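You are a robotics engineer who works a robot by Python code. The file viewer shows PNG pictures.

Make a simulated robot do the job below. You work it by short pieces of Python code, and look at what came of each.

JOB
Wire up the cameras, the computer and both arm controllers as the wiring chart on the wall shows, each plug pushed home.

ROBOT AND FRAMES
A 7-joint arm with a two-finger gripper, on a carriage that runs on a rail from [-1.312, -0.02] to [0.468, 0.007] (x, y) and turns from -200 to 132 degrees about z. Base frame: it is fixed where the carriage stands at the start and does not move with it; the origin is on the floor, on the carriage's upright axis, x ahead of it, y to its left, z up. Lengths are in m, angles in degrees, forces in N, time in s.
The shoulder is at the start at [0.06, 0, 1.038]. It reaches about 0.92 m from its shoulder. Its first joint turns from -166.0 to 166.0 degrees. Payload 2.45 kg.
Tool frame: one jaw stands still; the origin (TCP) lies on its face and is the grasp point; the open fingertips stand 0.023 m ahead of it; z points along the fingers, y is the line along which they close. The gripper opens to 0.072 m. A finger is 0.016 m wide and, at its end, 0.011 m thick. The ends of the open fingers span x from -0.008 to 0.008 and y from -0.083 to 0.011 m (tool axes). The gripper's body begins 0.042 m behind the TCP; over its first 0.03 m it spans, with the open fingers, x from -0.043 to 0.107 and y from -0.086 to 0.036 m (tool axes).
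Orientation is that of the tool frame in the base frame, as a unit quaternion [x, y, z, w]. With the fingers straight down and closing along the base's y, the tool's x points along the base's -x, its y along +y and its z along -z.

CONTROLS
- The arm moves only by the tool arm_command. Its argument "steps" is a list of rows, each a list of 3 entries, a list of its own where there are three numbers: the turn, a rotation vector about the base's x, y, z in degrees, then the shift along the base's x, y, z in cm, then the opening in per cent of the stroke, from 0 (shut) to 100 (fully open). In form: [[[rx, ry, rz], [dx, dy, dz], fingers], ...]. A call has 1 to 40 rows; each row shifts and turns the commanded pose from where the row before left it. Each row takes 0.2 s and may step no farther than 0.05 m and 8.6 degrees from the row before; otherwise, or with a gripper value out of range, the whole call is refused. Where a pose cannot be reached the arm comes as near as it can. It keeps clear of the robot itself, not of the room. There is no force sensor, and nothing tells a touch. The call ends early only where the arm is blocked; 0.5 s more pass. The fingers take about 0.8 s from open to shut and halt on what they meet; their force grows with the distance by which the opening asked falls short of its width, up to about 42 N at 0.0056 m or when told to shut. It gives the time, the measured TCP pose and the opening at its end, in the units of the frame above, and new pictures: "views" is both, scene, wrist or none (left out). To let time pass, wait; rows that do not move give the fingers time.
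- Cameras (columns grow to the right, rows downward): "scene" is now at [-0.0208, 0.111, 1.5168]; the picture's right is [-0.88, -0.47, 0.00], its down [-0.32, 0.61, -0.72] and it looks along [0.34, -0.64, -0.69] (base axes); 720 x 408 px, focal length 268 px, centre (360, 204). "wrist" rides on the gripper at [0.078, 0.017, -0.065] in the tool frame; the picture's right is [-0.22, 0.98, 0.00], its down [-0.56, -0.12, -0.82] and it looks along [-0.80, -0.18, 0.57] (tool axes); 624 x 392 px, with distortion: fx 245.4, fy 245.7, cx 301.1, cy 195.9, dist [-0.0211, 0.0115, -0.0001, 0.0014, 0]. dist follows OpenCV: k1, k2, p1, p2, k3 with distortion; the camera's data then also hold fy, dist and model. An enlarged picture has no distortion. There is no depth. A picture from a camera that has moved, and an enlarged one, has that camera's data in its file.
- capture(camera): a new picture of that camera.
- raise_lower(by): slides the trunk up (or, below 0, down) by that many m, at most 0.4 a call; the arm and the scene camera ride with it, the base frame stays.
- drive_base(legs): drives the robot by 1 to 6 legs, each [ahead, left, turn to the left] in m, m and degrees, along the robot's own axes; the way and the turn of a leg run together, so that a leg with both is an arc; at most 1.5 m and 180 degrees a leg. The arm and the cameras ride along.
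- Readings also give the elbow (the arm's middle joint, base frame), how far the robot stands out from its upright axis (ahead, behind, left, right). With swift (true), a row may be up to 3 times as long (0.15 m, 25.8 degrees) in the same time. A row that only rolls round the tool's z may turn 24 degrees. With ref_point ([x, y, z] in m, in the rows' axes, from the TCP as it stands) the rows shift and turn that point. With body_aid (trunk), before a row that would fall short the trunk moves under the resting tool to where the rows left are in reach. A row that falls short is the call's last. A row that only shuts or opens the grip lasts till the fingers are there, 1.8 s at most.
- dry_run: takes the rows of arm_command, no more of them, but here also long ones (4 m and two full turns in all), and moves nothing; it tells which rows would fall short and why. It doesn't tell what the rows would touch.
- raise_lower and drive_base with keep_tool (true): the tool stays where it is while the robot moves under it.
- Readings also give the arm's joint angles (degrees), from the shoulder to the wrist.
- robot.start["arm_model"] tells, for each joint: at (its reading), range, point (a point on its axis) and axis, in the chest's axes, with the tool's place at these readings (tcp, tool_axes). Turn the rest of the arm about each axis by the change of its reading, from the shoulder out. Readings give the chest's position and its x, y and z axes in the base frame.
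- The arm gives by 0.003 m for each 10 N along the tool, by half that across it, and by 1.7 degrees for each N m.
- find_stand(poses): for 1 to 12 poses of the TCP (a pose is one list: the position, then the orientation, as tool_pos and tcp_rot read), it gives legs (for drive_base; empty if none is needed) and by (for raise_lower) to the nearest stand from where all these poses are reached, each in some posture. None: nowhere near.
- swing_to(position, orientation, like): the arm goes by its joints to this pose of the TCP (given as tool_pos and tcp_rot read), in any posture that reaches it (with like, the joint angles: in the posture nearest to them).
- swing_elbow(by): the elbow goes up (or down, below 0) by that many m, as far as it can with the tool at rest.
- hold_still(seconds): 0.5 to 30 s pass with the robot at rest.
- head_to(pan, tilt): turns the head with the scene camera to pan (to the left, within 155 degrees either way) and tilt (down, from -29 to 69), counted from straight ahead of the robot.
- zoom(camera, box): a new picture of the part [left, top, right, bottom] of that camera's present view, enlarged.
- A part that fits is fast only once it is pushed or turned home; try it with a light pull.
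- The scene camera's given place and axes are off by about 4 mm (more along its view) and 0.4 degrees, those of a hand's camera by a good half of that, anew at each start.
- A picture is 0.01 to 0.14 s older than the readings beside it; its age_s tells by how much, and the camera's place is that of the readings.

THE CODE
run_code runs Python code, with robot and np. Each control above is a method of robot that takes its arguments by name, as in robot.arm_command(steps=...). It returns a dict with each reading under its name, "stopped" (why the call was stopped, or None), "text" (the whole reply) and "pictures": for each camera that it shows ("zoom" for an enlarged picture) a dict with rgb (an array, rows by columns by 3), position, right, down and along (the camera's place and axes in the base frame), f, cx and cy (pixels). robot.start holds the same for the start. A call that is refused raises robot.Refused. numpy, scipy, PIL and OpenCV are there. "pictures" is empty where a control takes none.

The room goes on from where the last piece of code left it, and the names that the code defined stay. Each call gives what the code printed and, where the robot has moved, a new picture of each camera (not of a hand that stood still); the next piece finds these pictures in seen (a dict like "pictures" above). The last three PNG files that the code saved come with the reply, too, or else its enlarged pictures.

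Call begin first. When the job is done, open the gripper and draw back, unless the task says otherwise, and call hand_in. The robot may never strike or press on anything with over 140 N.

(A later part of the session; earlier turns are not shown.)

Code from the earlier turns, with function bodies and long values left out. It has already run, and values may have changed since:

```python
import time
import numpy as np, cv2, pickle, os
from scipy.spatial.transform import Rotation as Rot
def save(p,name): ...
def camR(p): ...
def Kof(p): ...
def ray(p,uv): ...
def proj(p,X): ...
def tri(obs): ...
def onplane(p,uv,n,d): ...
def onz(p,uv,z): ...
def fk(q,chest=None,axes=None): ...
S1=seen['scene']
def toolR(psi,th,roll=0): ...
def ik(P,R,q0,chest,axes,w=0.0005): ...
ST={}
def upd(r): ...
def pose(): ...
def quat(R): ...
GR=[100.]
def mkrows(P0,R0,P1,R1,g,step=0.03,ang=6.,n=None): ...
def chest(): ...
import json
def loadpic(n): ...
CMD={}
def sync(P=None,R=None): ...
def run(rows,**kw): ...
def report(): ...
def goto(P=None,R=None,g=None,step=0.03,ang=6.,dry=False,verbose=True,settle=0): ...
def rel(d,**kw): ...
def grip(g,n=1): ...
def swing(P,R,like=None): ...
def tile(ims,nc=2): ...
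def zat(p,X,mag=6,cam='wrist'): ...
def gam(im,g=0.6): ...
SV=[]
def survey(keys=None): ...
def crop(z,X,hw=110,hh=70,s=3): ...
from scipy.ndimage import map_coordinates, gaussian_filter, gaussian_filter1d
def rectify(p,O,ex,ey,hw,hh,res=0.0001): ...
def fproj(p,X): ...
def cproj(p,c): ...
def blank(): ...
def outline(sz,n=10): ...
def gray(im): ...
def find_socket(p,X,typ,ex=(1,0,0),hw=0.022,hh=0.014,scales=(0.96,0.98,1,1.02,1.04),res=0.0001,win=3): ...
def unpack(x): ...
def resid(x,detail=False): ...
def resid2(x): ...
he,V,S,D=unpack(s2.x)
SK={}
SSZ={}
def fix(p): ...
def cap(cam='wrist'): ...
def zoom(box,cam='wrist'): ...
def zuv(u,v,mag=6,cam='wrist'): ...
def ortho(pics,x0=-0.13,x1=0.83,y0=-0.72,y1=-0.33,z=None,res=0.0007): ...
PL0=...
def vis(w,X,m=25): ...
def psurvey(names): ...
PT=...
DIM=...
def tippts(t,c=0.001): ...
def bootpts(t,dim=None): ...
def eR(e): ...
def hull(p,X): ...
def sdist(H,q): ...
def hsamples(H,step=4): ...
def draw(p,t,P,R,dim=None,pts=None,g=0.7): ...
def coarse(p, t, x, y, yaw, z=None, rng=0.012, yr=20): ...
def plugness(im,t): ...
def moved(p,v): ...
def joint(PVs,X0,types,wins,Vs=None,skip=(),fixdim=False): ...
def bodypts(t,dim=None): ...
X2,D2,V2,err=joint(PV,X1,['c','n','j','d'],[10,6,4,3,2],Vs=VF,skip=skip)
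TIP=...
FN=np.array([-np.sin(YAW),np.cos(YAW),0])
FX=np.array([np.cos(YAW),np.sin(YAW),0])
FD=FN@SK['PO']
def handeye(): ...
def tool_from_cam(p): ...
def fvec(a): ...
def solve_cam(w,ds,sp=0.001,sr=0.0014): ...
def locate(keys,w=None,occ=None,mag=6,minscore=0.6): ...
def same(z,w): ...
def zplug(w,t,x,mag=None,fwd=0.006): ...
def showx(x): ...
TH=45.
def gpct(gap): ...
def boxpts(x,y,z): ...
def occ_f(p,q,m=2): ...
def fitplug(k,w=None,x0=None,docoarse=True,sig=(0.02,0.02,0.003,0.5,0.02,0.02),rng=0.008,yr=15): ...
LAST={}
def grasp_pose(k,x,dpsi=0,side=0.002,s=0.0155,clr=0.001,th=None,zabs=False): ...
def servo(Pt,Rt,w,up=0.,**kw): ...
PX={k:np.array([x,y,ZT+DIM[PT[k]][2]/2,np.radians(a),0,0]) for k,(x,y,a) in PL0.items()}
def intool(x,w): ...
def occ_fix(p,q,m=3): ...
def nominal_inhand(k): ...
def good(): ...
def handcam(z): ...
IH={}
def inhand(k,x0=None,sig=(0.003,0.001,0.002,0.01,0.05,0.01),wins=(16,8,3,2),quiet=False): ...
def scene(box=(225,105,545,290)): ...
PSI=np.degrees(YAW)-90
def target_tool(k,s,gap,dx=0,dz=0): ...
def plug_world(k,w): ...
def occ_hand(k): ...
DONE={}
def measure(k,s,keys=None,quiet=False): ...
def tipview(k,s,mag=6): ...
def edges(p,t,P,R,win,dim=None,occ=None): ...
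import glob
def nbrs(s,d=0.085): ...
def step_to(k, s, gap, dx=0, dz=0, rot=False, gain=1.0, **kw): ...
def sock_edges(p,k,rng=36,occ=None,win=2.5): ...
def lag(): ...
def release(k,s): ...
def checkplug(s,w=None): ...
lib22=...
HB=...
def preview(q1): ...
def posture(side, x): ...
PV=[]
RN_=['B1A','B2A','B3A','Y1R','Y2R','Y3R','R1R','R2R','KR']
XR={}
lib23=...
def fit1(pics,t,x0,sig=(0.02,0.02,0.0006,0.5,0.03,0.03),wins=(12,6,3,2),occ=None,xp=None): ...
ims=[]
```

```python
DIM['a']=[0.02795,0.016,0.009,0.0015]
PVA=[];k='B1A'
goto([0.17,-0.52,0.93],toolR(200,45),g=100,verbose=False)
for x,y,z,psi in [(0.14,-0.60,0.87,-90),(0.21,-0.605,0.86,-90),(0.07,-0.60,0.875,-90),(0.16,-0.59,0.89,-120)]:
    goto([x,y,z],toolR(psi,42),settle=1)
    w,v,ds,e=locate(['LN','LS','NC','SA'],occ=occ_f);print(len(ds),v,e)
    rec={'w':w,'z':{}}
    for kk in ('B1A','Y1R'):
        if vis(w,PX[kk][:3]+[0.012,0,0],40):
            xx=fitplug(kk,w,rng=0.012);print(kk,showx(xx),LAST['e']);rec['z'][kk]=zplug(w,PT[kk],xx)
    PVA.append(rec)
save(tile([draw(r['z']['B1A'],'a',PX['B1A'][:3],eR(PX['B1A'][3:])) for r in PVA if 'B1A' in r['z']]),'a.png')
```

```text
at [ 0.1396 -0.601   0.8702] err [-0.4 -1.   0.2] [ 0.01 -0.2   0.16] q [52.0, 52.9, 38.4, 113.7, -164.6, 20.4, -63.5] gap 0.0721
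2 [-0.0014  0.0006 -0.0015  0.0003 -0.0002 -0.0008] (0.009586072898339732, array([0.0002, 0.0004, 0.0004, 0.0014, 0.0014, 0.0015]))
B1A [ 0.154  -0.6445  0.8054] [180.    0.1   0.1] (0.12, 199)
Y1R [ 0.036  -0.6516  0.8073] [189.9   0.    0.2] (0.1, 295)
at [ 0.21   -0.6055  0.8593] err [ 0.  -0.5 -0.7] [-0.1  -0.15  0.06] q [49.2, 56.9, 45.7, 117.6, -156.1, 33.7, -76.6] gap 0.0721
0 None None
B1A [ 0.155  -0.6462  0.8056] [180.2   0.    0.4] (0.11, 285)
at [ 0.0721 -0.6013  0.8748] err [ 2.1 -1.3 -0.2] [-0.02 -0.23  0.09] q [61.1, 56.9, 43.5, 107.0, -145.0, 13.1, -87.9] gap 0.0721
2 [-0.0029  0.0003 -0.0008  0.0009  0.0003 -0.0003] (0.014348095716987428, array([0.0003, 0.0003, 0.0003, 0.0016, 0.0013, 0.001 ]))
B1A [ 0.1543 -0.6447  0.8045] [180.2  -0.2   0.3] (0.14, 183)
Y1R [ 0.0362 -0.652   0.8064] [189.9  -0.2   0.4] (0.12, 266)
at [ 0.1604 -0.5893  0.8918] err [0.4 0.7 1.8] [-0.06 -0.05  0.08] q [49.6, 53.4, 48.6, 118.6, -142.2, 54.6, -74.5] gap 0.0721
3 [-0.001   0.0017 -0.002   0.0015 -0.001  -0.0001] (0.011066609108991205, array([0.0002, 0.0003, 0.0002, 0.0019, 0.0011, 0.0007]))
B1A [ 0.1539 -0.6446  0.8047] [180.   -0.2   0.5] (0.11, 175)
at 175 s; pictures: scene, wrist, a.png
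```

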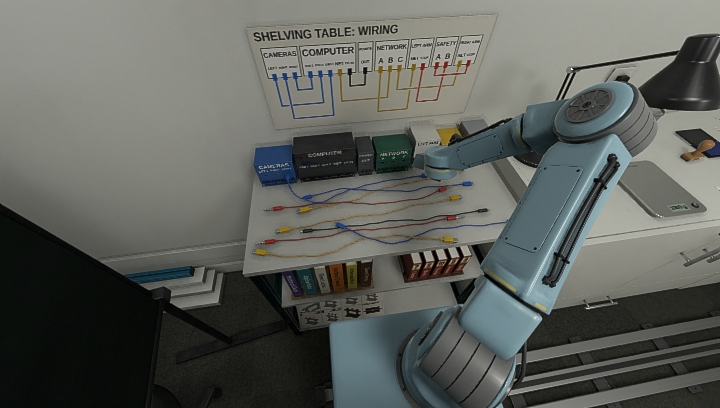

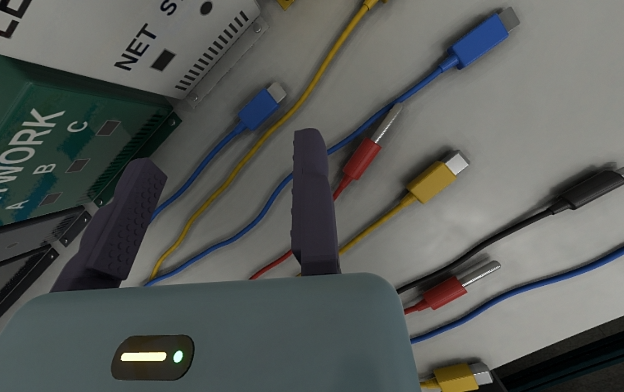

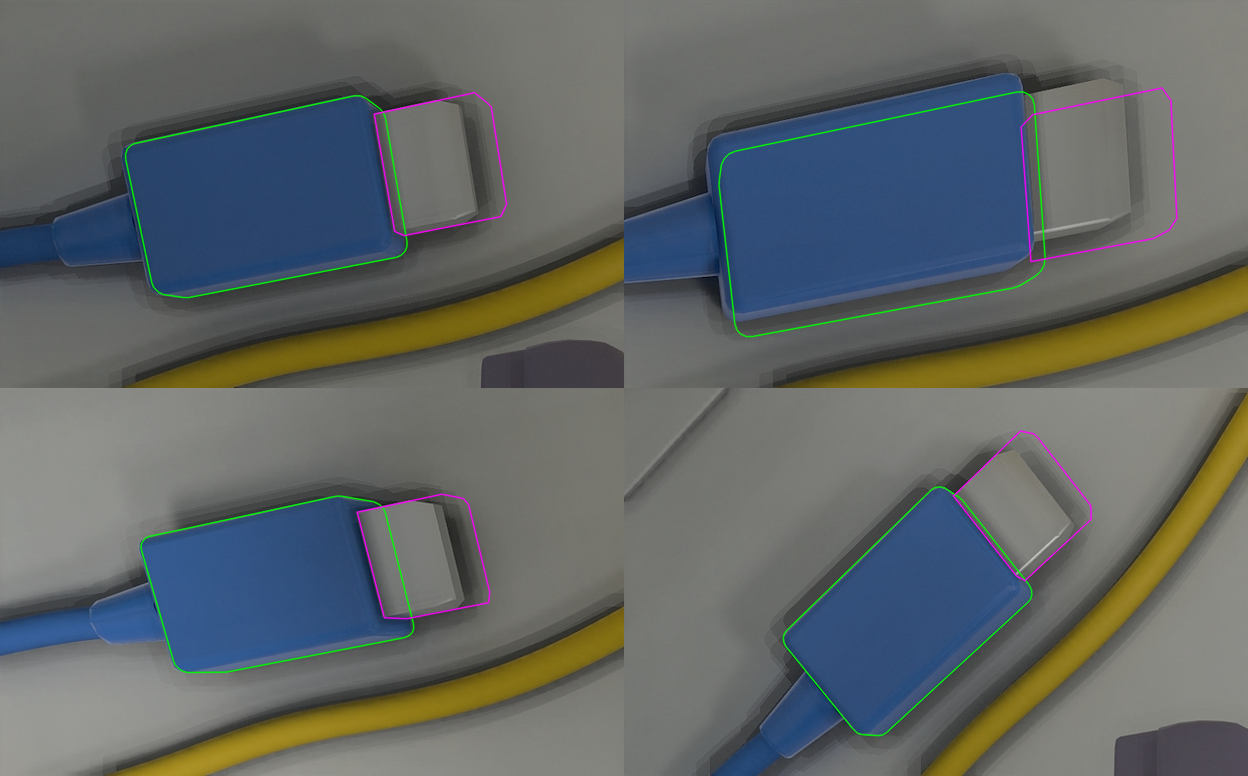

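```python
TIP['a']=[0.009,0.012,0.0045];DIM['a']=[0.02795,0.01597,0.00896,0.0015]
for f in sorted(glob.glob('pics/0[01]?_scene.json')):
    j=json.load(open(f))
    if abs(j['position'][0]+0.103)<0.002: Sb=loadpic(os.path.basename(f)[:-5]);print(f)
print('lamp head',tri([(S1,(690,45)),(Sb,(272,118))]),tri([(S1,(680,100)),(Sb,(295,158))]))
print('lamp base',onz(S1,(535,152),0.89),'joint',onplane(S1,(572,70),[0,1,0],-0.66))
print(ST['elbow']);blank()
```

```text
pics/011_scene.json
lamp head (array([-0.2233, -0.487 ,  1.283 ]), [4.04, 4.04]) (array([-0.2455, -0.4371,  1.1963]), [7.6, 7.6])
lamp base [-0.1872 -0.6213  0.89  ] joint [-0.1741 -0.66    1.151 ]
[0.0908, -0.2971, 1.2597]
at 175 s; pictures: a.png
```

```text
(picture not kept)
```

```python
lib24=r'''
def goto(P=None,R=None,g=None,step=0.03,ang=6.,dry=False,verbose=True,settle=0):
    P0,R0=CMD['P'],CMD['R']
    if R is None:R=R0
    if P is None:P=P0
    gg=GR[0] if g is None else g
    rows=mkrows(P0,R0,P,R,gg,step,ang)
    if dry: return robot.dry_run(steps=rows)
    if len(rows)>3:
        tx=robot.dry_run(steps=rows[:40])['text']
        if 'every row' not in tx: raise RuntimeError(tx)
    rows+=[[[0,0,0],[0,0,0],float(gg)]]*settle
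    n=4 if (min(P[0],P0[0])<0.22 or ST['elbow'][0]<0.15) and len(rows)>5 else 40
    for i in range(0,len(rows),n):
        e0=ST['elbow'][0];r=run(rows[i:i+n])
        if ST['elbow'][0]<0.02 and ST['elbow'][0]<e0-0.003 and i+n<len(rows):
            report();raise RuntimeError('elbow toward the lamp '+str(ST['elbow']))
    if verbose: report()
    return r
def recenter(x=None):
    # re-pose the arm with the elbow up, tool at rest
    r=upd(robot.swing_elbow(by=0.15));print('elbow',ST['elbow'],ST['joint angles'])
def approach(k,dpsi=0,side=0.002,clr=0.001,s=0.0155,extra=0.008,up0=0.035,rng=0.008,yr=15,lat=0.012):
    t=PT[k];W=DIM[t][1];kw=dict(dpsi=dpsi,side=side,clr=clr,s=s)
    Pg,Rg=grasp_pose(k,PX[k],**kw)
    goto(Pg+[0,0,up0]+Rg[:,1]*lat-fvec(PX[k][3])*0.008,Rg,g=gpct(W+side+extra+0.012),settle=2)
    x=fitplug(k,rng=rng,yr=yr,sig=(0.02,0.02,0.002,0.5,0.05,0.05));print(showx(x),LAST['e']);good()
    Pg,Rg=grasp_pose(k,x,**kw);d=servo(Pg+Rg[:,1]*0.003,Rg,LAST['w'],up=0.016,g=gpct(W+side+extra),settle=2)
    x=fitplug(k,docoarse=False,sig=(0.02,0.02,0.002,0.5,0.03,0.03));print(showx(x),LAST['e']);good()
    LAST['kw']=kw;return x
def descend(k,**kw2):
    kw=dict(LAST['kw']);kw.update(kw2);x=PX[k]
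    Pg,Rg=grasp_pose(k,x,**kw);servo(Pg,Rg,LAST['w'],up=0.012)
    x=fitplug(k,docoarse=False,sig=(0.02,0.02,0.002,0.5,0.01,0.01));good()
    Pg,Rg=grasp_pose(k,x,**kw);servo(Pg,Rg,LAST['w'],up=0.0,step=0.005)
    x=fitplug(k,docoarse=False,sig=(0.02,0.02,0.002,0.5,0.01,0.01));Pg,Rg=grasp_pose(k,x,**kw);P,R=tool_from_cam(LAST['w'])
    d=toolR(0,TH)@R.T@(Pg-P);print('left to go (fwd,left,up) mm',(d*1000).round(1),showx(x),LAST['e'],'tcp z',round(P[2],4),pose()[0][2]);return d
def close(k):
    W=DIM[PT[k]][1];g=ST['finger_gap']
    run([[[0,0,0],[0,0,0],gpct(a)] for a in np.arange(g-0.004,W-0.002,-0.0035)]);grip(0,2);print('gap',ST['finger_gap'])
'''
open('lib24.py','w').write(lib24); exec(lib24)
PX['R1R']=np.array([0.1193,-0.577,0.8074,np.radians(198),0,0]);PX['R2R']=np.array([0.1306,-0.451,0.8074,np.radians(181),0,0])
PX['Y2R']=np.array([0.0923,-0.531,0.8064,np.radians(185),0,0]);PX['B2A']=np.array([0.023,-0.5864,0.8049,np.radians(177),0,0]);PX['KR']=np.array([0.0205,-0.468,0.8064,np.radians(180),0,0]);PX['B3A']=np.array([-0.057,-0.412,0.8049,np.radians(178.5),0,0]);PX['Y3R']=np.array([0.167,-0.3735,0.8064,np.radians(166),0,0])
k='R1R';goto([0.16,-0.56,0.90],toolR(200,45))
approach(k,clr=0.0045,extra=0.003,side=0.002)
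save(LAST['im'],'a.png')
```

```text
at [ 0.1606 -0.5597  0.8999] err [ 0.6  0.3 -0.1] [ 0.03  0.01 -0.07] q [38.7, 52.8, 45.4, 114.5, -127.0, 83.5, -62.3] gap 0.0721
at [ 0.1449 -0.5465  0.8614] err [-0.4  0.  -0.1] [-0.02 -0.13 -0.05] q [38.8, 56.3, 42.0, 115.4, -130.8, 83.1, -57.0] gap 0.0303
[ 0.1193 -0.5769  0.8088] [197.9  -0.1  14.7] (0.11, 205)
[ 0.12   -0.5772  0.8087] [197.9  -0.3  14.5] (0.12, 126)
at 179 s; pictures: scene, wrist, a.png
```

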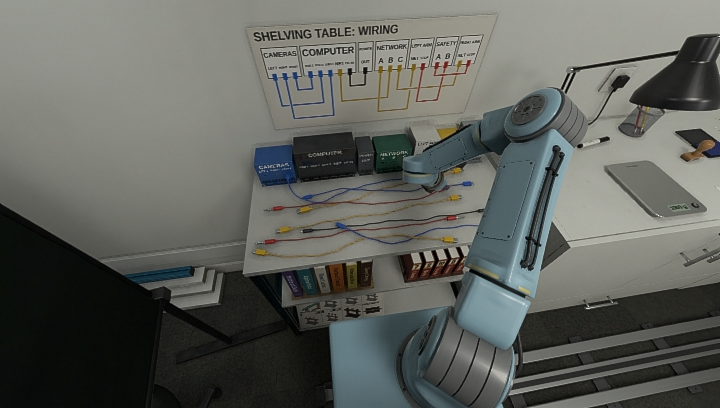

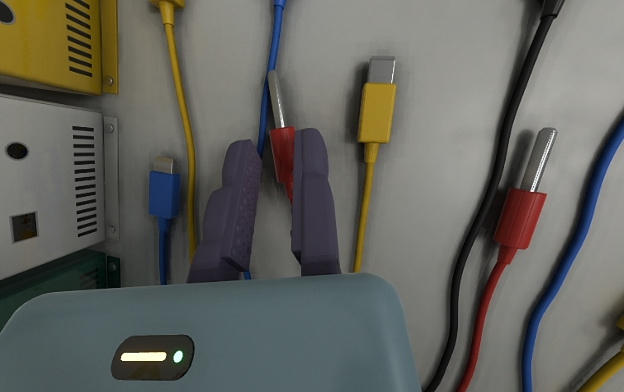

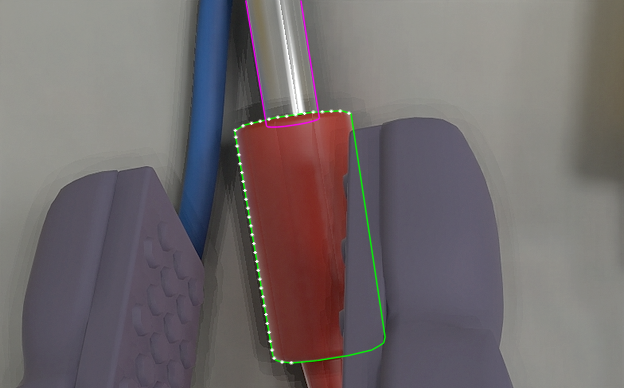

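```python
rel([0,0,0.02],verbose=False);recenter();report();rel([0,0,-0.02],settle=1)
x=fitplug(k,docoarse=True,rng=0.005,yr=5);good()
d=descend(k);a=LAST['im']
close(k);x=inhand(k,np.array([0.0261,0.0075,-0.0188,0,0,PX[k][5]]),sig=(0.003,0.001,0.003,0.02,0.05,0.5))
save(tile([a,LAST['im']]),'a.png')
```

```text
elbow [0.2355, -0.3705, 1.2797] [18.3, 48.2, 13.5, 113.1, -113.6, 56.6, -44.8]
at [ 0.141  -0.5584  0.8637] err [-1.2 -0.5  0.5] [-0.05 -0.08  0.05] q [18.3, 48.2, 13.5, 113.1, -113.6, 56.6, -44.8] gap 0.0183
at [ 0.1416 -0.5599  0.8417] err [-0.6 -2.  -1.5] [-0.   -0.11  0.14] q [17.9, 50.9, 12.9, 112.3, -115.8, 56.7, -42.2] gap 0.0183
left to go (fwd,left,up) mm [ 0.3  0.1 -0.2] [ 0.1202 -0.5773  0.8085] [197.7  -0.3  31.1] (0.15, 130) tcp z 0.8278 0.8282
gap 0.0124
in hand [ 26.34   7.37 -19.47] [-0.65  0.37 34.63] (0.18, 50)
at 185 s; pictures: scene, wrist, a.png
```

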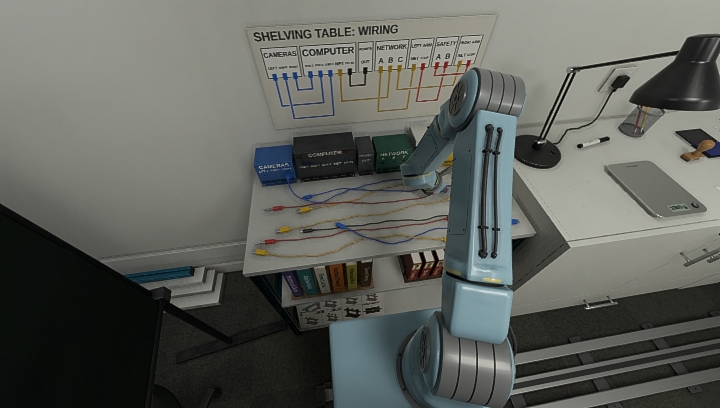

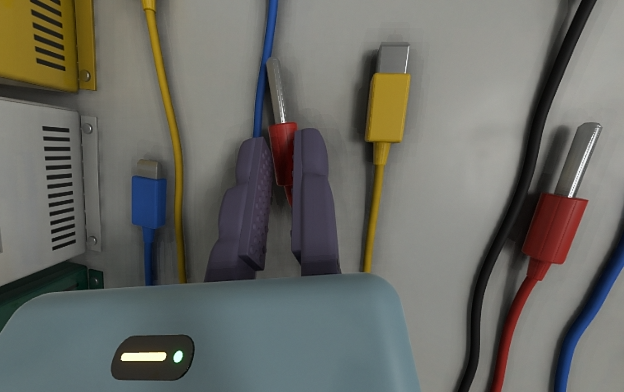

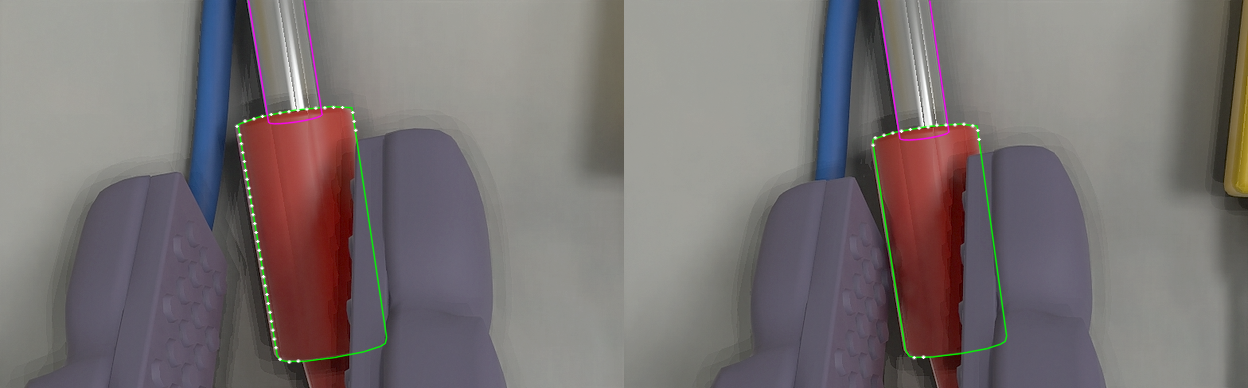

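```python
def turn_about(C,deg,dp=(0,0,0),**kw):
    Rz=Rot.from_euler('z',deg,degrees=True).as_matrix();goto(C+Rz@(CMD['P']-C)+np.array(dp),Rz@CMD['R'],**kw)
rear=PX[k][:3]-fvec(PX[k][3])*0.028
rel([0,0,0.004],verbose=False);turn_about(rear,-19,dp=(0,0.002,0),ang=5);rel([0,0,-0.004],settle=1)
grip(gpct(0.019),2);rel(CMD['R'][:,1]*0.002,verbose=False);rel([0,0,0.02],step=0.01,verbose=False);rel([0.03,0,0.05],settle=1)
PX[k][:2]=[0.118,-0.566];PX[k][3]=np.radians(179);x=fitplug(k);print(showx(x),LAST['e']);blank()
```

```text
at [ 0.1445 -0.5568  0.8323] err [-1.2 -0.2  0.3] [0.01 0.02 0.17] q [15.8, 54.7, 13.3, 104.0, -99.1, 65.8, -46.1] gap 0.0124
at [ 0.146  -0.5579  0.8278] err [ 0.3 -1.3 -0.2] [-0.01  0.13  0.43] q [15.7, 55.2, 13.1, 103.8, -99.3, 65.7, -45.7] gap 0.0124
at [ 0.1753 -0.5548  0.8973] err [-0.5 -0.2 -0.7] [0.07 0.23 0.02] q [14.3, 47.0, 15.8, 106.0, -93.7, 70.3, -52.8] gap 0.0189
[ 0.1184 -0.5657  0.8095] [182.3  -0.2  31.3] (0.12, 146)
at 191 s; pictures: scene, wrist, a.png
```

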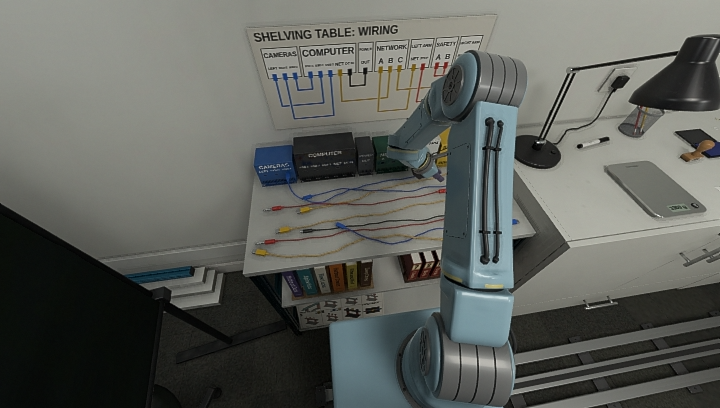

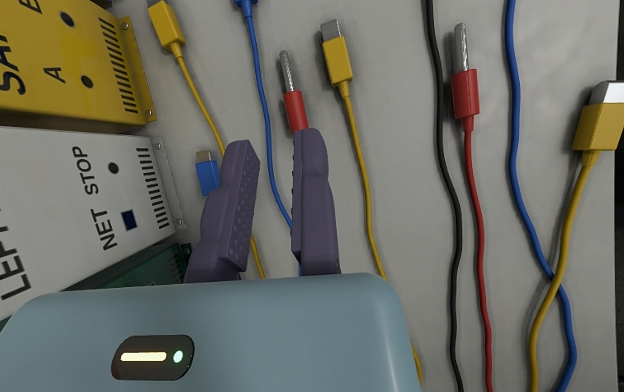

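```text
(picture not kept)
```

```python
lib25=r'''
BOX=[(0.630,0.752,0.056),(0.420,0.617,0.097),(0.353,0.411,0.078),(0.220,0.346,0.082),(0.122,0.214,0.096),(0.024,0.120,0.066),(-0.072,0.023,0.089)]
def boxdist(X):
    X=np.atleast_2d(X);d=np.full(len(X),9.);g=X@FN-FD
    for a,b,h in BOX:
        v=np.c_[np.maximum(a-X[:,0],X[:,0]-b),g,X[:,2]-(0.8455+h)]
        d=np.minimum(d,np.linalg.norm(np.maximum(v,0),axis=1)+np.minimum(v.max(1),0))
    v=np.c_[X[:,0]+0.10,X[:,2]-0.885];d=np.minimum(d,np.linalg.norm(np.maximum(v,0),axis=1)+np.minimum(v.max(1),0))
    return d
def clear(P,R,gap=0.03):
    g=lambda xs,ys,zs:np.array([[a,b,c] for a in xs for b in ys for c in zs]);ls=np.linspace
    a=ls(0,2*np.pi,24)
    parts={'body':(np.r_[g(ls(-0.024,0.024,4),ls(-0.086,0.036,8),(-0.042,-0.06,-0.078)),g((-0.043,),ls(-0.04,0.036,4),(-0.042,-0.1))],0),
     'flange':(np.concatenate([np.c_[0.045*np.cos(a),0.045*np.sin(a),np.full(24,z)] for z in(-0.075,-0.1,-0.125,-0.15)]),0),
     'wrist':(np.array([[0,0,-0.1816]]),0.075),'cam':(np.array([[0.088,0.019,-0.072]]),0.022),
     'fing':(g((-0.008,0.008),(0.012,-gap-0.012),(0.023,0,-0.03)),0)}
    return {n:round(float(boxdist(X@R.T+P).min()-r)*1000) for n,(X,r) in parts.items()}
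'''
open('lib25.py','w').write(lib25); exec(lib25)
k='B2C'
for dp in (0,-10,-17): print(dp,clear(*grasp_pose(k,PX[k],dpsi=dp,side=0.004)))
print('B1C as done',clear(*grasp_pose('B1C',X2['B1C'],dpsi=-20,side=0.005)))
IH['B2C']=IH['B1C'];print('ins',clear(*target_tool('B2C','RS',-0.007)),clear(*target_tool('B2C','LS',-0.007)))
posture('L',0.55)
approach(k,dpsi=-15,side=0.004,extra=0.006)
save(LAST['im'],'a.png')
```

```text
0 {'body': 7, 'flange': -4, 'wrist': -40, 'cam': 33, 'fing': 51}
-10 {'body': 24, 'flange': 15, 'wrist': -17, 'cam': 32, 'fing': 57}
-17 {'body': 37, 'flange': 28, 'wrist': -1, 'cam': 32, 'fing': 61}
B1C as done {'body': 4, 'flange': 9, 'wrist': 4, 'cam': 17, 'fing': 15}
ins {'body': 11, 'flange': 16, 'wrist': 41, 'cam': 22, 'fing': 3} {'body': 37, 'flange': 46, 'wrist': 86, 'cam': 15, 'fing': 3}
swing [ -8.  19.  10. 116.  32.  52.  60.] [ 0.36   -0.5258  1.0172] [ 0.6777 -0.2171  1.4093]
at [ 0.5492 -0.459   1.0597] err [-0.8  1.  -0.3] [0.   0.09 0.  ] q [-9.2, 18.5, 7.9, 116.6, 33.0, 52.2, 58.4] gap 0.0189
at [ 0.5728 -0.6263  0.8574] err [ 1.7  0.5 -0.6] [ 0.16  0.08 -0.14] q [-3.0, 58.3, 13.3, 85.7, 38.7, 51.3, 42.5] gap 0.035
[ 0.6068 -0.5976  0.8057] [13.5 -0.5 -0.1] (0.12, 212)
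[ 0.6076 -0.5974  0.8056] [13.7 -0.4  0.3] (0.21, 174)
at 203 s; pictures: scene, wrist, a.png
```

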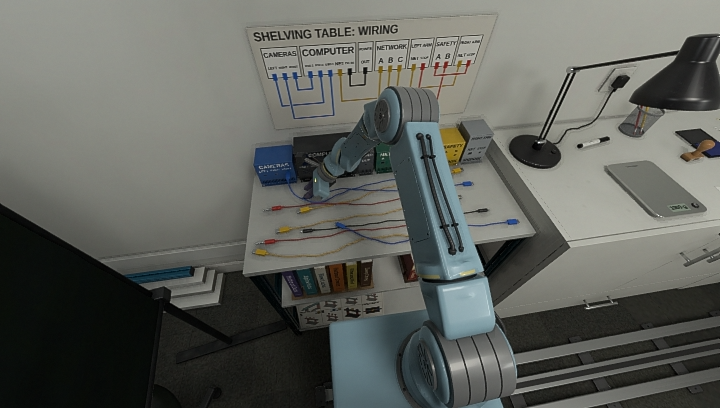

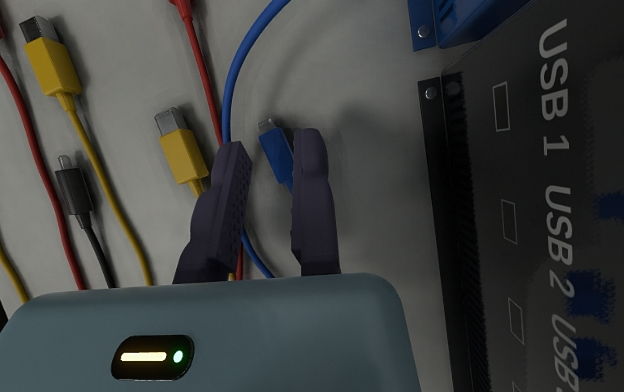

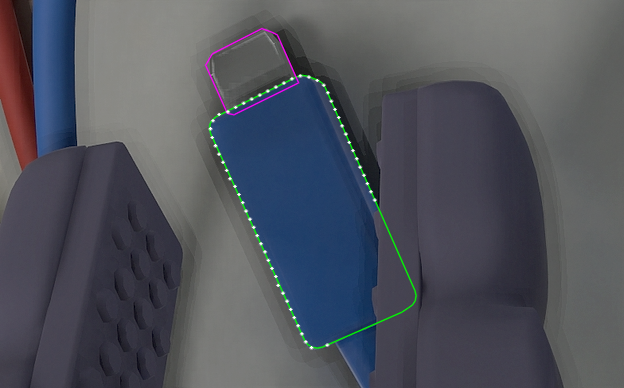

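```python
print(clear(*grasp_pose(k,PX[k],**LAST['kw'])))
d=descend(k,clr=0.0012);a=LAST['im']
close(k);x=inhand(k,sig=(0.003,0.001,0.002,0.02,0.02,0.01),wins=(16,8,4,2.5,2))
save(tile([a,LAST['im']]),'a.png')
```

```text
{'body': 38, 'flange': 31, 'wrist': 4, 'cam': 32, 'fing': 61}
left to go (fwd,left,up) mm [ 0.5 -0.1  0.1] [ 0.6065 -0.5979  0.8053] [13.4 -0.4  0.2] (0.1, 170) tcp z 0.824 0.8244
gap 0.0117
in hand [ 28.9    7.05 -18.98] [-0.23  0.18  0.16] (0.38, 142)
at 206 s; pictures: scene, wrist, a.png
```

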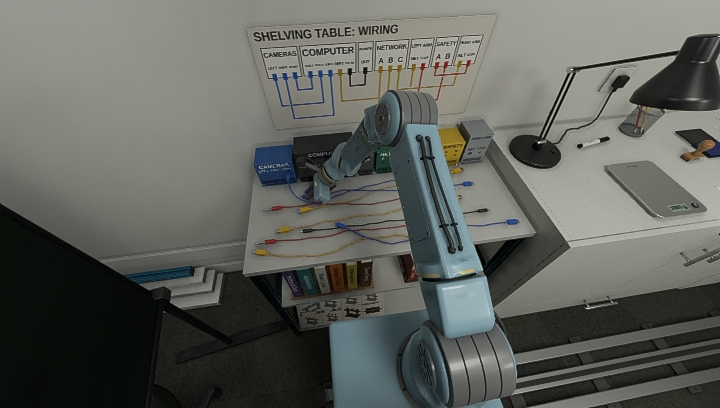

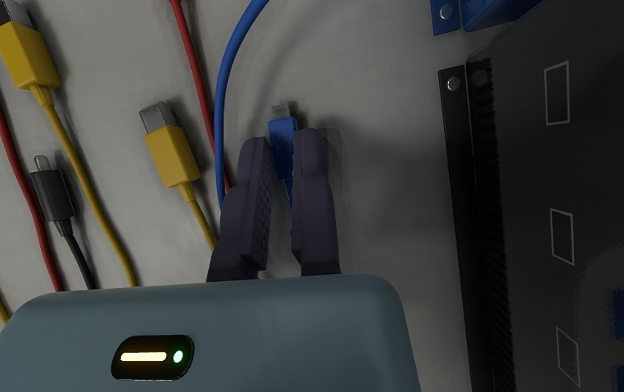

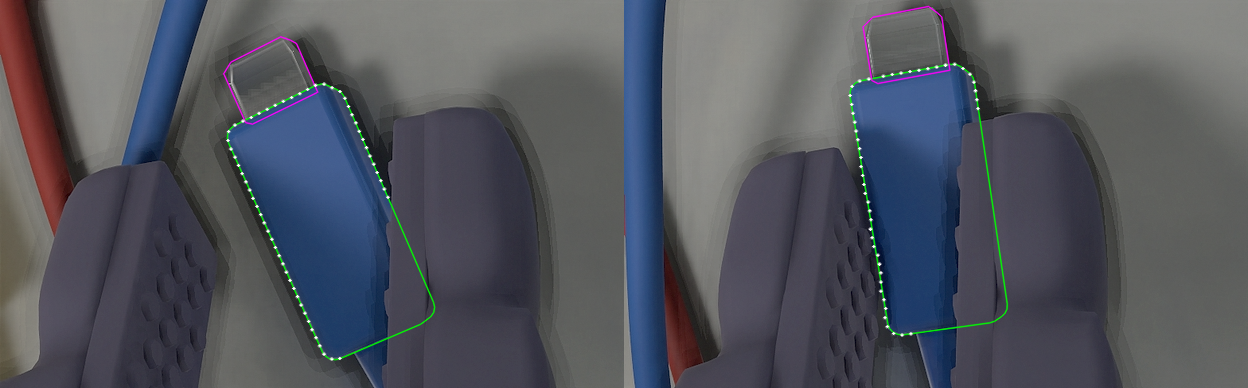

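```python
IH[k]=np.array([0.0289,0.00705,-0.01885,*np.radians([-0.45,0.0,0.0])]);s='CR'
rel([0,0.003,0.015],step=0.008,verbose=False);rel([0,0.005,0.065],step=0.025)
Pt,Rt=target_tool(k,s,0.04,dz=0.035);goto(Pt,Rt,step=0.02,settle=1)
ZL=np.arange(0.838,0.872,0.0001);MOS={}
for kk in SK:
    ims=[]
    for i,rec in enumerate(SV):
        for z in rec['z'].values():
            p=moved(fix(z),V[i]);O=SK[kk]+[0,0,0.012]
            if np.linalg.norm(p['position']-O)>0.215: continue
            uv=fproj(p,O)[0]
            if not(-200<uv[0]<824 and -150<uv[1]<540): continue
            pp=dict(p);pp['rgb']=np.dstack([p['rgb'],np.full(p['rgb'].shape[:2],255,np.uint8)])
            im=rectify(pp,O,FX,[0,0,1],0.019,0.012,0.0001).astype(np.float32);m=cv2.erode((im[...,3]>254).astype(np.uint8),np.ones((5,5)))>0
            xs=np.arange(-0.019,0.01905,0.0001);zs=np.arange(-0.012,0.01205,0.0001);G=O+xs[None,:,None]*FX+zs[:,None,None]*np.array([0,0,1.])
            u=fproj(moved(fix(rec['w']),V[i]),G.reshape(-1,3)).reshape(len(zs),len(xs),2)
            m&=~((u[...,0]>286)&(u[...,0]<345)&(u[...,1]>122))&(u[...,1]<268)&~((u[...,0]<172-(u[...,1]-160)*0.3)&(u[...,1]>152))
            g=im[...,:3].mean(2);g[~m]=np.nan
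            if m.mean()>0.1: ims.append(g)
    import warnings
    with warnings.catch_warnings():
        warnings.simplefilter('ignore');MOS[kk]=np.nanmedian(np.array(ims),0)
save(tile([cv2.resize(np.clip(np.nan_to_num(m)*1.8,0,255).astype(np.uint8)[::-1,::-1],None,fx=0.55,fy=0.55) for m in MOS.values()],6),'a.png');save(scene(),'b.png')
```

```text
at [ 0.5812 -0.6027  0.9059] err [-0.8  0.5  1.5] [-0.29 -0.19  0.23] q [-3.2, 50.4, 14.5, 94.1, 44.6, 46.6, 44.7] gap 0.0117
at [ 0.6823 -0.6061  0.9019] err [0.1 2.1 2.6] [-0.08  0.35  0.03] q [-64.5, 56.3, -39.4, 96.4, 165.1, -0.9, 63.5] gap 0.0117
at 212 s; pictures: scene, wrist, a.png, b.png
```

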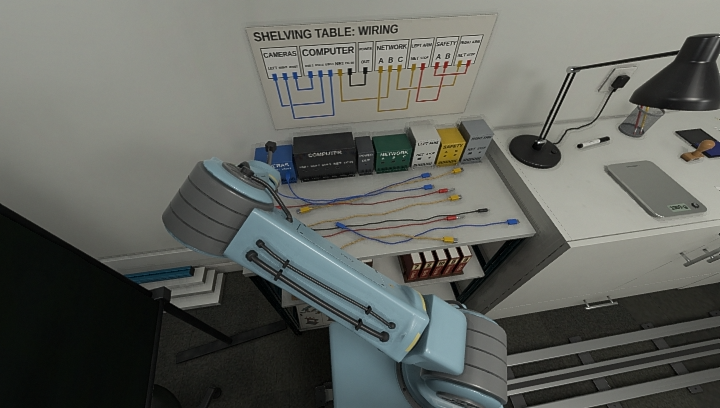

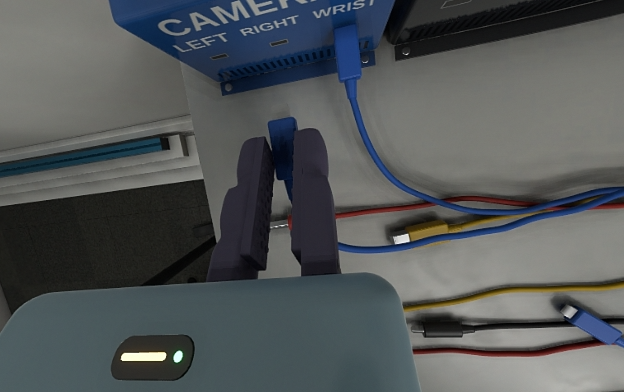

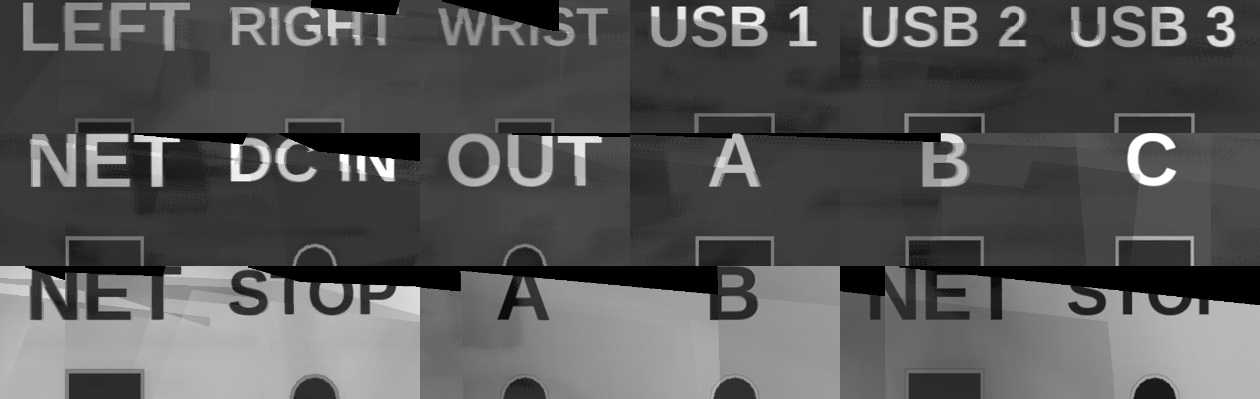

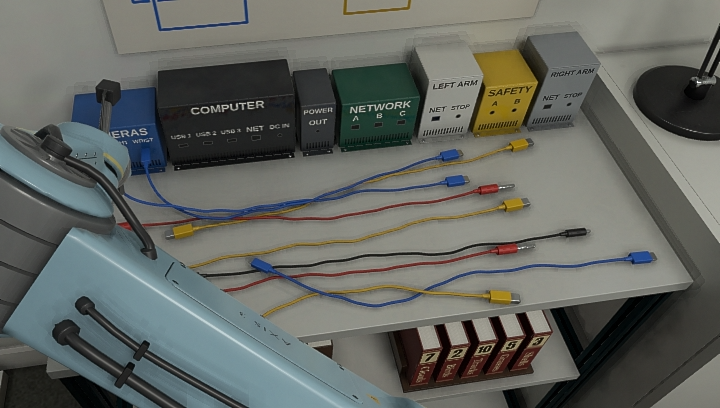

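```python
recenter();report()
def labviews(kk,off):
    ims=[]
    xs=np.arange(-0.018,0.01805,0.0001);zs=np.arange(-0.006,0.00605,0.0001)
    for i,rec in enumerate(SV):
        best=None
        for z in rec['z'].values():
            p=moved(fix(z),V[i]);O=SK[kk]+[0,0,0.018]+FN*off
            if np.linalg.norm(p['position']-O)>0.23: continue
            G=(O+xs[None,:,None]*FX+zs[:,None,None]*np.array([0,0,1.])).reshape(-1,3)
            uv=fproj(p,G).reshape(len(zs),len(xs),2).astype(np.float32)
            m=(uv[...,0]>2)&(uv[...,0]<621)&(uv[...,1]>2)&(uv[...,1]<385)
            if m.mean()<0.3: continue
            u=fproj(moved(fix(rec['w']),V[i]),G).reshape(len(zs),len(xs),2)
            m&=~((u[...,0]>286)&(u[...,0]<345)&(u[...,1]>122))&(u[...,1]<268)&~((u[...,0]<172-(u[...,1]-160)*0.3)&(u[...,1]>152))
            g=cv2.remap(gray(z['rgb']),uv[...,0],uv[...,1],cv2.INTER_LINEAR)
            if m.mean()>0.3 and (best is None or m.mean()>best[1].mean()): best=(g,m)
        if best is not None:
            g,m=best;lo,hi=np.percentile(g[m],[3,97]);g=(g-lo)/(hi-lo);g[~m]=np.nan;ims.append(g)
    return np.array(ims)
with warnings.catch_warnings():
    warnings.simplefilter('ignore')
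    for kk in ('CW','U1','CN','PO','NA','LN','LS'):
        print(kk,[round(float(np.nanmean(np.nanvar(labviews(kk,o),0)))*1000,1) for o in (0,0.0002,0.0004,0.0006,0.0008,0.001,0.0012)])
blank()
```

```text
elbow [0.5518, -0.3037, 1.2756] [-42.2, 49.1, -4.1, 96.3, 90.8, -26.9, 134.2]
at [ 0.6836 -0.6064  0.9006] err [1.4 1.8 1.3] [0.18 0.01 0.26] q [-42.2, 49.1, -4.1, 96.3, 90.8, -26.9, 134.2] gap 0.0117
CW [13.1, 19.5, 25.1, 29.6, 33.0, 35.4, 37.2]
U1 [11.6, 19.5, 27.8, 36.0, 42.8, 47.3, 50.8]
CN [11.6, 18.0, 24.5, 30.9, 36.8, 41.6, 45.3]
PO [5.8, 9.1, 12.6, 16.2, 19.8, 23.3, 26.8]
NA [5.3, 7.3, 9.3, 11.3, 13.2, 14.9, 15.9]
LN [7.7, 12.2, 16.7, 21.1, 25.3, 29.3, 33.0]
LS [12.9, 15.3, 17.9, 20.5, 23.1, 25.7, 28.1]
at 215 s; pictures: scene, wrist, a.png
```

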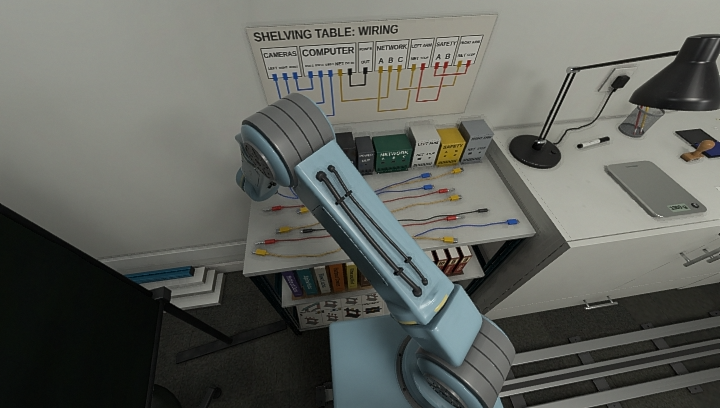

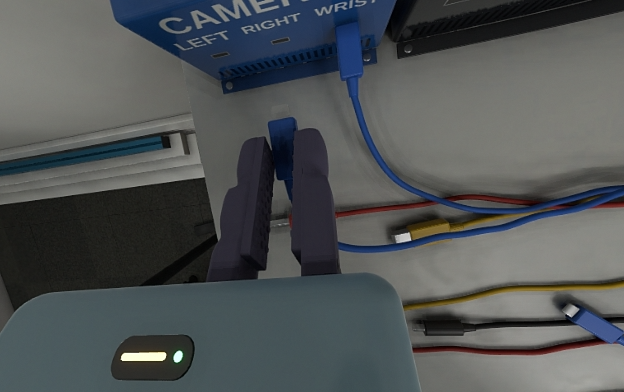

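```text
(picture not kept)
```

```python
with warnings.catch_warnings():
    warnings.simplefilter('ignore')
    for kk in ('CW','U1','CN','NA','LN'):
        print(kk,[round(float(np.nanmean(np.nanvar(labviews(kk,o),0)))*1000,1) for o in (-0.0001,-0.0002,-0.0003,-0.0004,-0.0005,-0.0006)])
    LAB={};ims=[];OFF=-0.0003
    for kk in SK:
        g=np.nanmedian(labviews(kk,OFF),0);m=~np.isnan(g);gs=gaussian_filter(np.nan_to_num(g,nan=float(np.nanmedian(g))),1.2);gy,gx=np.gradient(gs);mag=np.hypot(gx,gy)
        m=cv2.erode(m.astype(np.uint8),np.ones((11,11)),borderValue=0)>0
        J,I=np.nonzero(m&(mag>0.09));n=np.c_[gx[J,I],gy[J,I]]/mag[J,I,None]
        a=map_coordinates(mag,[J+n[:,1],I+n[:,0]],order=1);b=map_coordinates(mag,[J-n[:,1],I-n[:,0]],order=1);c=mag[J,I];ok=(c>=a)&(c>b)
        t=0.5*(b-a)/(a-2*c+b-1e-9);pts=(np.c_[I,J]+t[:,None]*n)[ok];n=n[ok]
        sel=np.random.default_rng(0).permutation(len(pts))[:130];pts=pts[sel];n=n[sel]
        LAB[kk]=(pts*0.0001+[-0.018,0.012],n)
        im=np.dstack([np.clip(gs*200,0,255).astype(np.uint8)]*3).copy()
        for q_ in pts: cv2.circle(im,(int(round(q_[0])),int(round(q_[1]))),1,(255,0,0),-1)
        ims.append(cv2.resize(im[::-1,::-1],None,fx=0.6,fy=0.6,interpolation=cv2.INTER_AREA))
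save(tile(ims,6),'a.png');pickle.dump(LAB,open('lab.pkl','wb'))
```

```text
CW [9.9, 6.8, 4.2, 3.0, 3.9, 6.5]
U1 [8.1, 5.2, 3.9, 4.6, 7.0, 10.4]
CN [8.6, 5.8, 3.8, 3.0, 3.9, 6.1]
NA [4.2, 3.3, 2.4, 2.1, 2.5, 3.4]
LN [5.5, 3.7, 2.4, 2.0, 2.8, 4.4]
at 215 s; pictures: a.png
```

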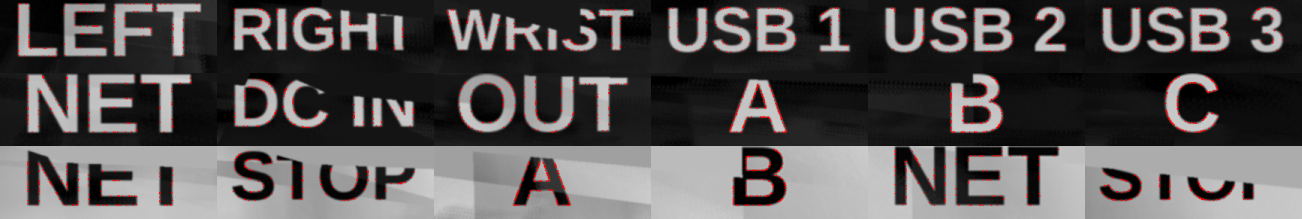

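```python
OFF=-0.0004
with warnings.catch_warnings():
    warnings.simplefilter('ignore')
    for kk in SK:
        g=np.nanmedian(labviews(kk,OFF),0);m=~np.isnan(g);gs=gaussian_filter(np.nan_to_num(g,nan=float(np.nanmedian(g))),1.2);gy,gx=np.gradient(gs);mag=np.hypot(gx,gy)
        m=cv2.erode(m.astype(np.uint8),np.ones((11,11)),borderValue=0)>0
        J,I=np.nonzero(m&(mag>0.11));n=np.c_[gx[J,I],gy[J,I]]/mag[J,I,None]
        a=map_coordinates(mag,[J+n[:,1],I+n[:,0]],order=1);b=map_coordinates(mag,[J-n[:,1],I-n[:,0]],order=1);c=mag[J,I];ok=(c>=a)&(c>b)
        t=0.5*(b-a)/(a-2*c+b-1e-9);pts=(np.c_[I,J]+t[:,None]*n)[ok];n=n[ok]
        sel=np.random.default_rng(0).permutation(len(pts))[:110]
        LAB[kk]=(pts[sel]*0.0001+[-0.018,0.012],n[sel])
pickle.dump(LAB,open('lab.pkl','wb'))
lib26=r'''
EZ=np.array([0,0,1.])
def feat(f):
    if f[0]=='s': P,N=outline(SSZ[f[1]],14);return SK[f[1]],P,N
    P,N=LAB[f[1]];return SK[f[1]]+FN*OFF,P,N
def feat_edges(p,f,rng=40,occ=None,win=2.5):
    X,P,N=feat(f);G=X+P[:,:1]*FX+P[:,1:]*EZ;T=-N[:,1:]*FX+N[:,:1]*EZ;n0=len(P)
    q=fproj(p,G);t=fproj(p,G+T*1e-4)-q;n=np.c_[t[:,1],-t[:,0]];n/=np.linalg.norm(n,axis=1)[:,None]
    n*=np.sign((n*(fproj(p,G+(N[:,:1]*FX+N[:,1:]*EZ)*1e-4)-q)).sum(1))[:,None]
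    Hh,Ww=p['rgb'].shape[:2]
    use=(q[:,0]>4)&(q[:,0]<Ww-5)&(q[:,1]>4)&(q[:,1]<Hh-5)
    if occ is not None: use&=~occ(p,q)
    q,n,N,P=q[use],n[use],N[use],P[use]
    if len(q)<(0.85 if f[0]=='s' else 0.45)*n0: return None
    if '_g' not in p:
        g=gaussian_filter(40*np.log(gray(p['rgb'])+8),0.7);p['_g']=(g,)+tuple(np.gradient(g))
    g,gy,gx=p['_g'];m=rng+2
    gx=np.pad(gx,m);gy=np.pad(gy,m);sc=np.zeros((2*rng+1,2*rng+1),np.float32)
    for (a,b),(nx,ny) in zip(np.round(q).astype(int)+m,n):
        sl=np.s_[b-rng:b+rng+1,a-rng:a+rng+1];e=gx[sl]*nx+gy[sl]*ny;sc+=np.sign(e)*np.sqrt(np.minimum(np.abs(e),4))
    j,i=np.unravel_index(sc.argmax(),sc.shape);score=sc[j,i]/len(q);off=np.array([i-rng,j-rng])
    s=np.arange(-win-0.25,win+0.26,0.25);L=(q+off)[:,None]+s[None,:,None]*n[:,None]
    d=gaussian_filter1d(np.gradient(map_coordinates(g,[L[...,1],L[...,0]],order=1,mode='nearest'),axis=1)*4,1.5,axis=1)
    a=d.argmax(1);ii=np.arange(len(q));ok=(a>0)&(a<len(s)-1)&(d[ii,a]>0.7);a=np.clip(a,1,len(s)-2)
    o=s[a]+0.125*(d[ii,a-1]-d[ii,a+1])/(d[ii,a-1]-2*d[ii,a]+d[ii,a+1]-1e-9);pts=q+off+np.clip(o,-win,win)[:,None]*n
    return dict(k=f[0]+f[1],f=f,G=G[use][ok],pts=pts[ok],n=n[ok],score=float(score),off=off,z=p)
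def solve_cam(w,ds,sp=0.001,sr=0.0014):
    R0=camR(w);C0=w['position']
    def per(v):
        R=Rot.from_rotvec(v[3:]).as_matrix()@R0;C=C0+v[:3]
        return [((cproj(d['z'],(d['G']-C)@R)-d['pts'])*d['n']).sum(1) for d in ds]
    v=np.zeros(6);sg=np.array([sp]*3+[sr]*3)
    for c in (30,8,2,1,0.6,0.6):
        r=np.concatenate(per(v));J=np.stack([(np.concatenate(per(v+np.eye(6)[i]*1e-6))-r)/1e-6 for i in range(6)],1)
        wt=1/np.sqrt(1+(r/c)**2)/2.0;A=np.r_[J*wt[:,None],np.diag(1/sg)];v=v-np.linalg.lstsq(A,np.r_[r*wt,v/sg],rcond=None)[0]
    return v,[float(np.median(np.abs(r))) for r in per(v)],np.sqrt(np.diag(np.linalg.inv(A.T@A)))
def locate(keys,w=None,occ=None,mag=5,minscore=0.75):
    w=cap() if w is None else w;ds=[];zs=[]
    for k in keys:
        c=SK[k]+[0,0,0.009];u,v_=fproj(w,c)[0]
        if not(5<u<619 and -5<v_<275): continue
        z=same(zat(w,c,mag),w)
        for f in ([('s',k)] if k not in DONE else [])+[('l',k)]:
            d=feat_edges(z,f,occ=occ)
            if d is not None and d['score']>minscore and len(d['n'])>15: ds.append(d)
    while ds:
        v,e,sd=solve_cam(w,ds)
        if max(e)<0.9 and np.abs(v[:3]).max()<0.005: break
        if len(ds)==1: ds=[];break
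        # leave out the one whose absence helps most
        c=[(np.mean(r[1])+np.abs(r[0][:3]).max()*100,i) for i in range(len(ds)) for r in [solve_cam(w,ds[:i]+ds[i+1:])]];ds.pop(min(c)[1])
    if not ds: return w,None,ds,None
    # second pass from the corrected pose
    w2=moved(w,v);d2=[]
    for d in ds:
        z=same(d['z'],w2);x=feat_edges(z,d['f'],rng=1,occ=occ);d2.append(d if x is None or len(x['n'])<15 else x)
    v,e,sd=solve_cam(w,d2)
    return moved(w,v),v,d2,(float(np.mean(e)),sd)
def nbrs(s,d=0.065):
    return sorted([j for j in SK if abs(SK[j][0]-SK[s][0])<d],key=lambda j:abs(SK[j][0]-SK[s][0]))[:3]
def measure(k,s,keys=None,quiet=False):
    w,v,ds,e=locate(nbrs(s) if keys is None else keys,occ=occ_hand(k))
    P,R=plug_world(k,w);tip=P+R[:,0]*TIP[PT[k]][0]-SK[s]
    o=np.array([tip@FX,tip@FN,tip[2]]);ang=Rot.from_matrix(eR([np.radians(PSI),0,0]).T@R).as_euler('ZYX',degrees=True)
    LAST['w']=w;LAST['ds']=ds;LAST['o']=o;LAST['v']=v;LAST['ang']=ang;LAST['lag']=tool_from_cam(w)[0]-CMD['P']
    if not quiet: print('tip',(o*1000).round(2),'ang',ang.round(1),'lag',(LAST['lag']*1000).round(1),','.join(d['k'] for d in ds),'NO FIX' if v is None else 'e%.2f sdz%.2f'%(e[0],e[1][2]*1000))
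    return o
def align(k,s,tol=0.0004,last=0.003,dz=0.,dx=0.):
    o=measure(k,s)
    for gap in (0.02,0.008):
        if o[1]>gap+0.002: step_to(k,s,gap,rot=True,step=0.012,dz=dz,dx=dx);o=measure(k,s)
    assert LAST['v'] is not None
    step_to(k,s,last+0.001,dz=dz,dx=dx);o=measure(k,s)
    for i in range(6):
        assert LAST['v'] is not None
        if abs(o[0]-dx)<tol and abs(o[2]-dz)<tol: break
        step_to(k,s,max(last-0.0005*i,0.002),gain=0.7,dz=dz,dx=dx);o=measure(k,s)
    return o
def push(k,s,maxlag=0.008,step=0.0015):
    L=TIP[PT[k]][0];o=LAST['o'];l0=LAST['lag'].copy();LAST['lag0']=l0;lg=0;home=0
    for i in range(40):
        rem=o[1]+L+0.0004
        st=o[1]-0.0003 if o[1]>0.002 else (step if (o[1]>-0.003 or rem<0.004) else min(0.004,max(step,rem/2.5)))
        d=-FN*st
        if o[1]>0.0012: d=d-FX*o[0]*0.4-EZ*o[2]*0.4
        elif o[1]<-0.002:
            # ease sideways load: keep the commanded pose on the socket's axis
            e=LAST['lag']-l0;d=d+FX*(e@FX)*0.5+EZ*(e[2]-0.2*lg)*0.5
        rel(d,settle=1,verbose=False);op=o;o=measure(k,s)
        if LAST['v'] is None: print('no fix');return 'nofix'
        lg=(LAST['lag']-l0)@FN
        if o[1]+L<-0.0001 and abs(o[1]-op[1])<0.00012 and lg>0.002: return 'home'
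        if o[1]>-0.0008 and lg>0.0042: return 'blocked at the mouth'
        if lg>maxlag: return 'stalled'
    return 'long'
def relax(k,s,pull=0.0012):
    l0=LAST['lag0'];e=LAST['lag']-l0;g0=LAST['o'][1]
    rel(FN*(e@FN+pull)+FX*(e@FX)+EZ*e[2],step=0.003,settle=1,verbose=False);o=measure(k,s)
    ok=abs(o[1]-g0)<0.00025
    rel(-FN*pull,settle=1,verbose=False);print('holds a light pull' if ok else 'CAME OUT');return ok
'''
open('lib26.py','w').write(lib26); exec(lib26)
x0=IH[k].copy();inhand(k,x0,sig=(0.003,0.001,0.002,0.02,0.02,0.01),wins=(6,3,2.5,2));a=LAST['im'];IH[k]=x0
Pt,Rt=target_tool(k,s,0.035,dz=0.005);goto(Pt,Rt,step=0.015,settle=1)
align(k,s);save(tile([a,tipview(k,s)]),'a.png')
```

```text
in hand [ 28.9    7.25 -19.48] [-0.21  0.01  0.13] (0.2, 138)
at [ 0.6818 -0.6116  0.8705] err [-0.4  1.6  1.2] [0.18 0.01 0.26] q [-42.0, 52.8, -4.4, 95.1, 84.9, -26.9, 140.7] gap 0.0117
tip [-2.94 37.21  5.07] ang [ 0.1  0.3 -0.1] lag [-3.   2.1  0.3] sCR,sCL,lCL e0.32 sdz0.16
tip [-0.22 20.45  0.32] ang [-0.3 -0.1 -0.2] lag [-3.   2.6  0.5] sCR,lCR,sCL,lCL,lCW e0.35 sdz0.09
tip [0.46 7.71 0.1 ] ang [ 0.2 -0.2  0.3] lag [-2.8  2.3  0.5] sCR,lCR,sCL,lCL,lCW e0.31 sdz0.08
tip [0.01 3.56 0.27] ang [ 0.2 -0.2  0.3] lag [-2.8  1.9  0.7] sCR,lCR,sCL,lCL,lCW e0.27 sdz0.09
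at 219 s; pictures: scene, wrist, a.png
```

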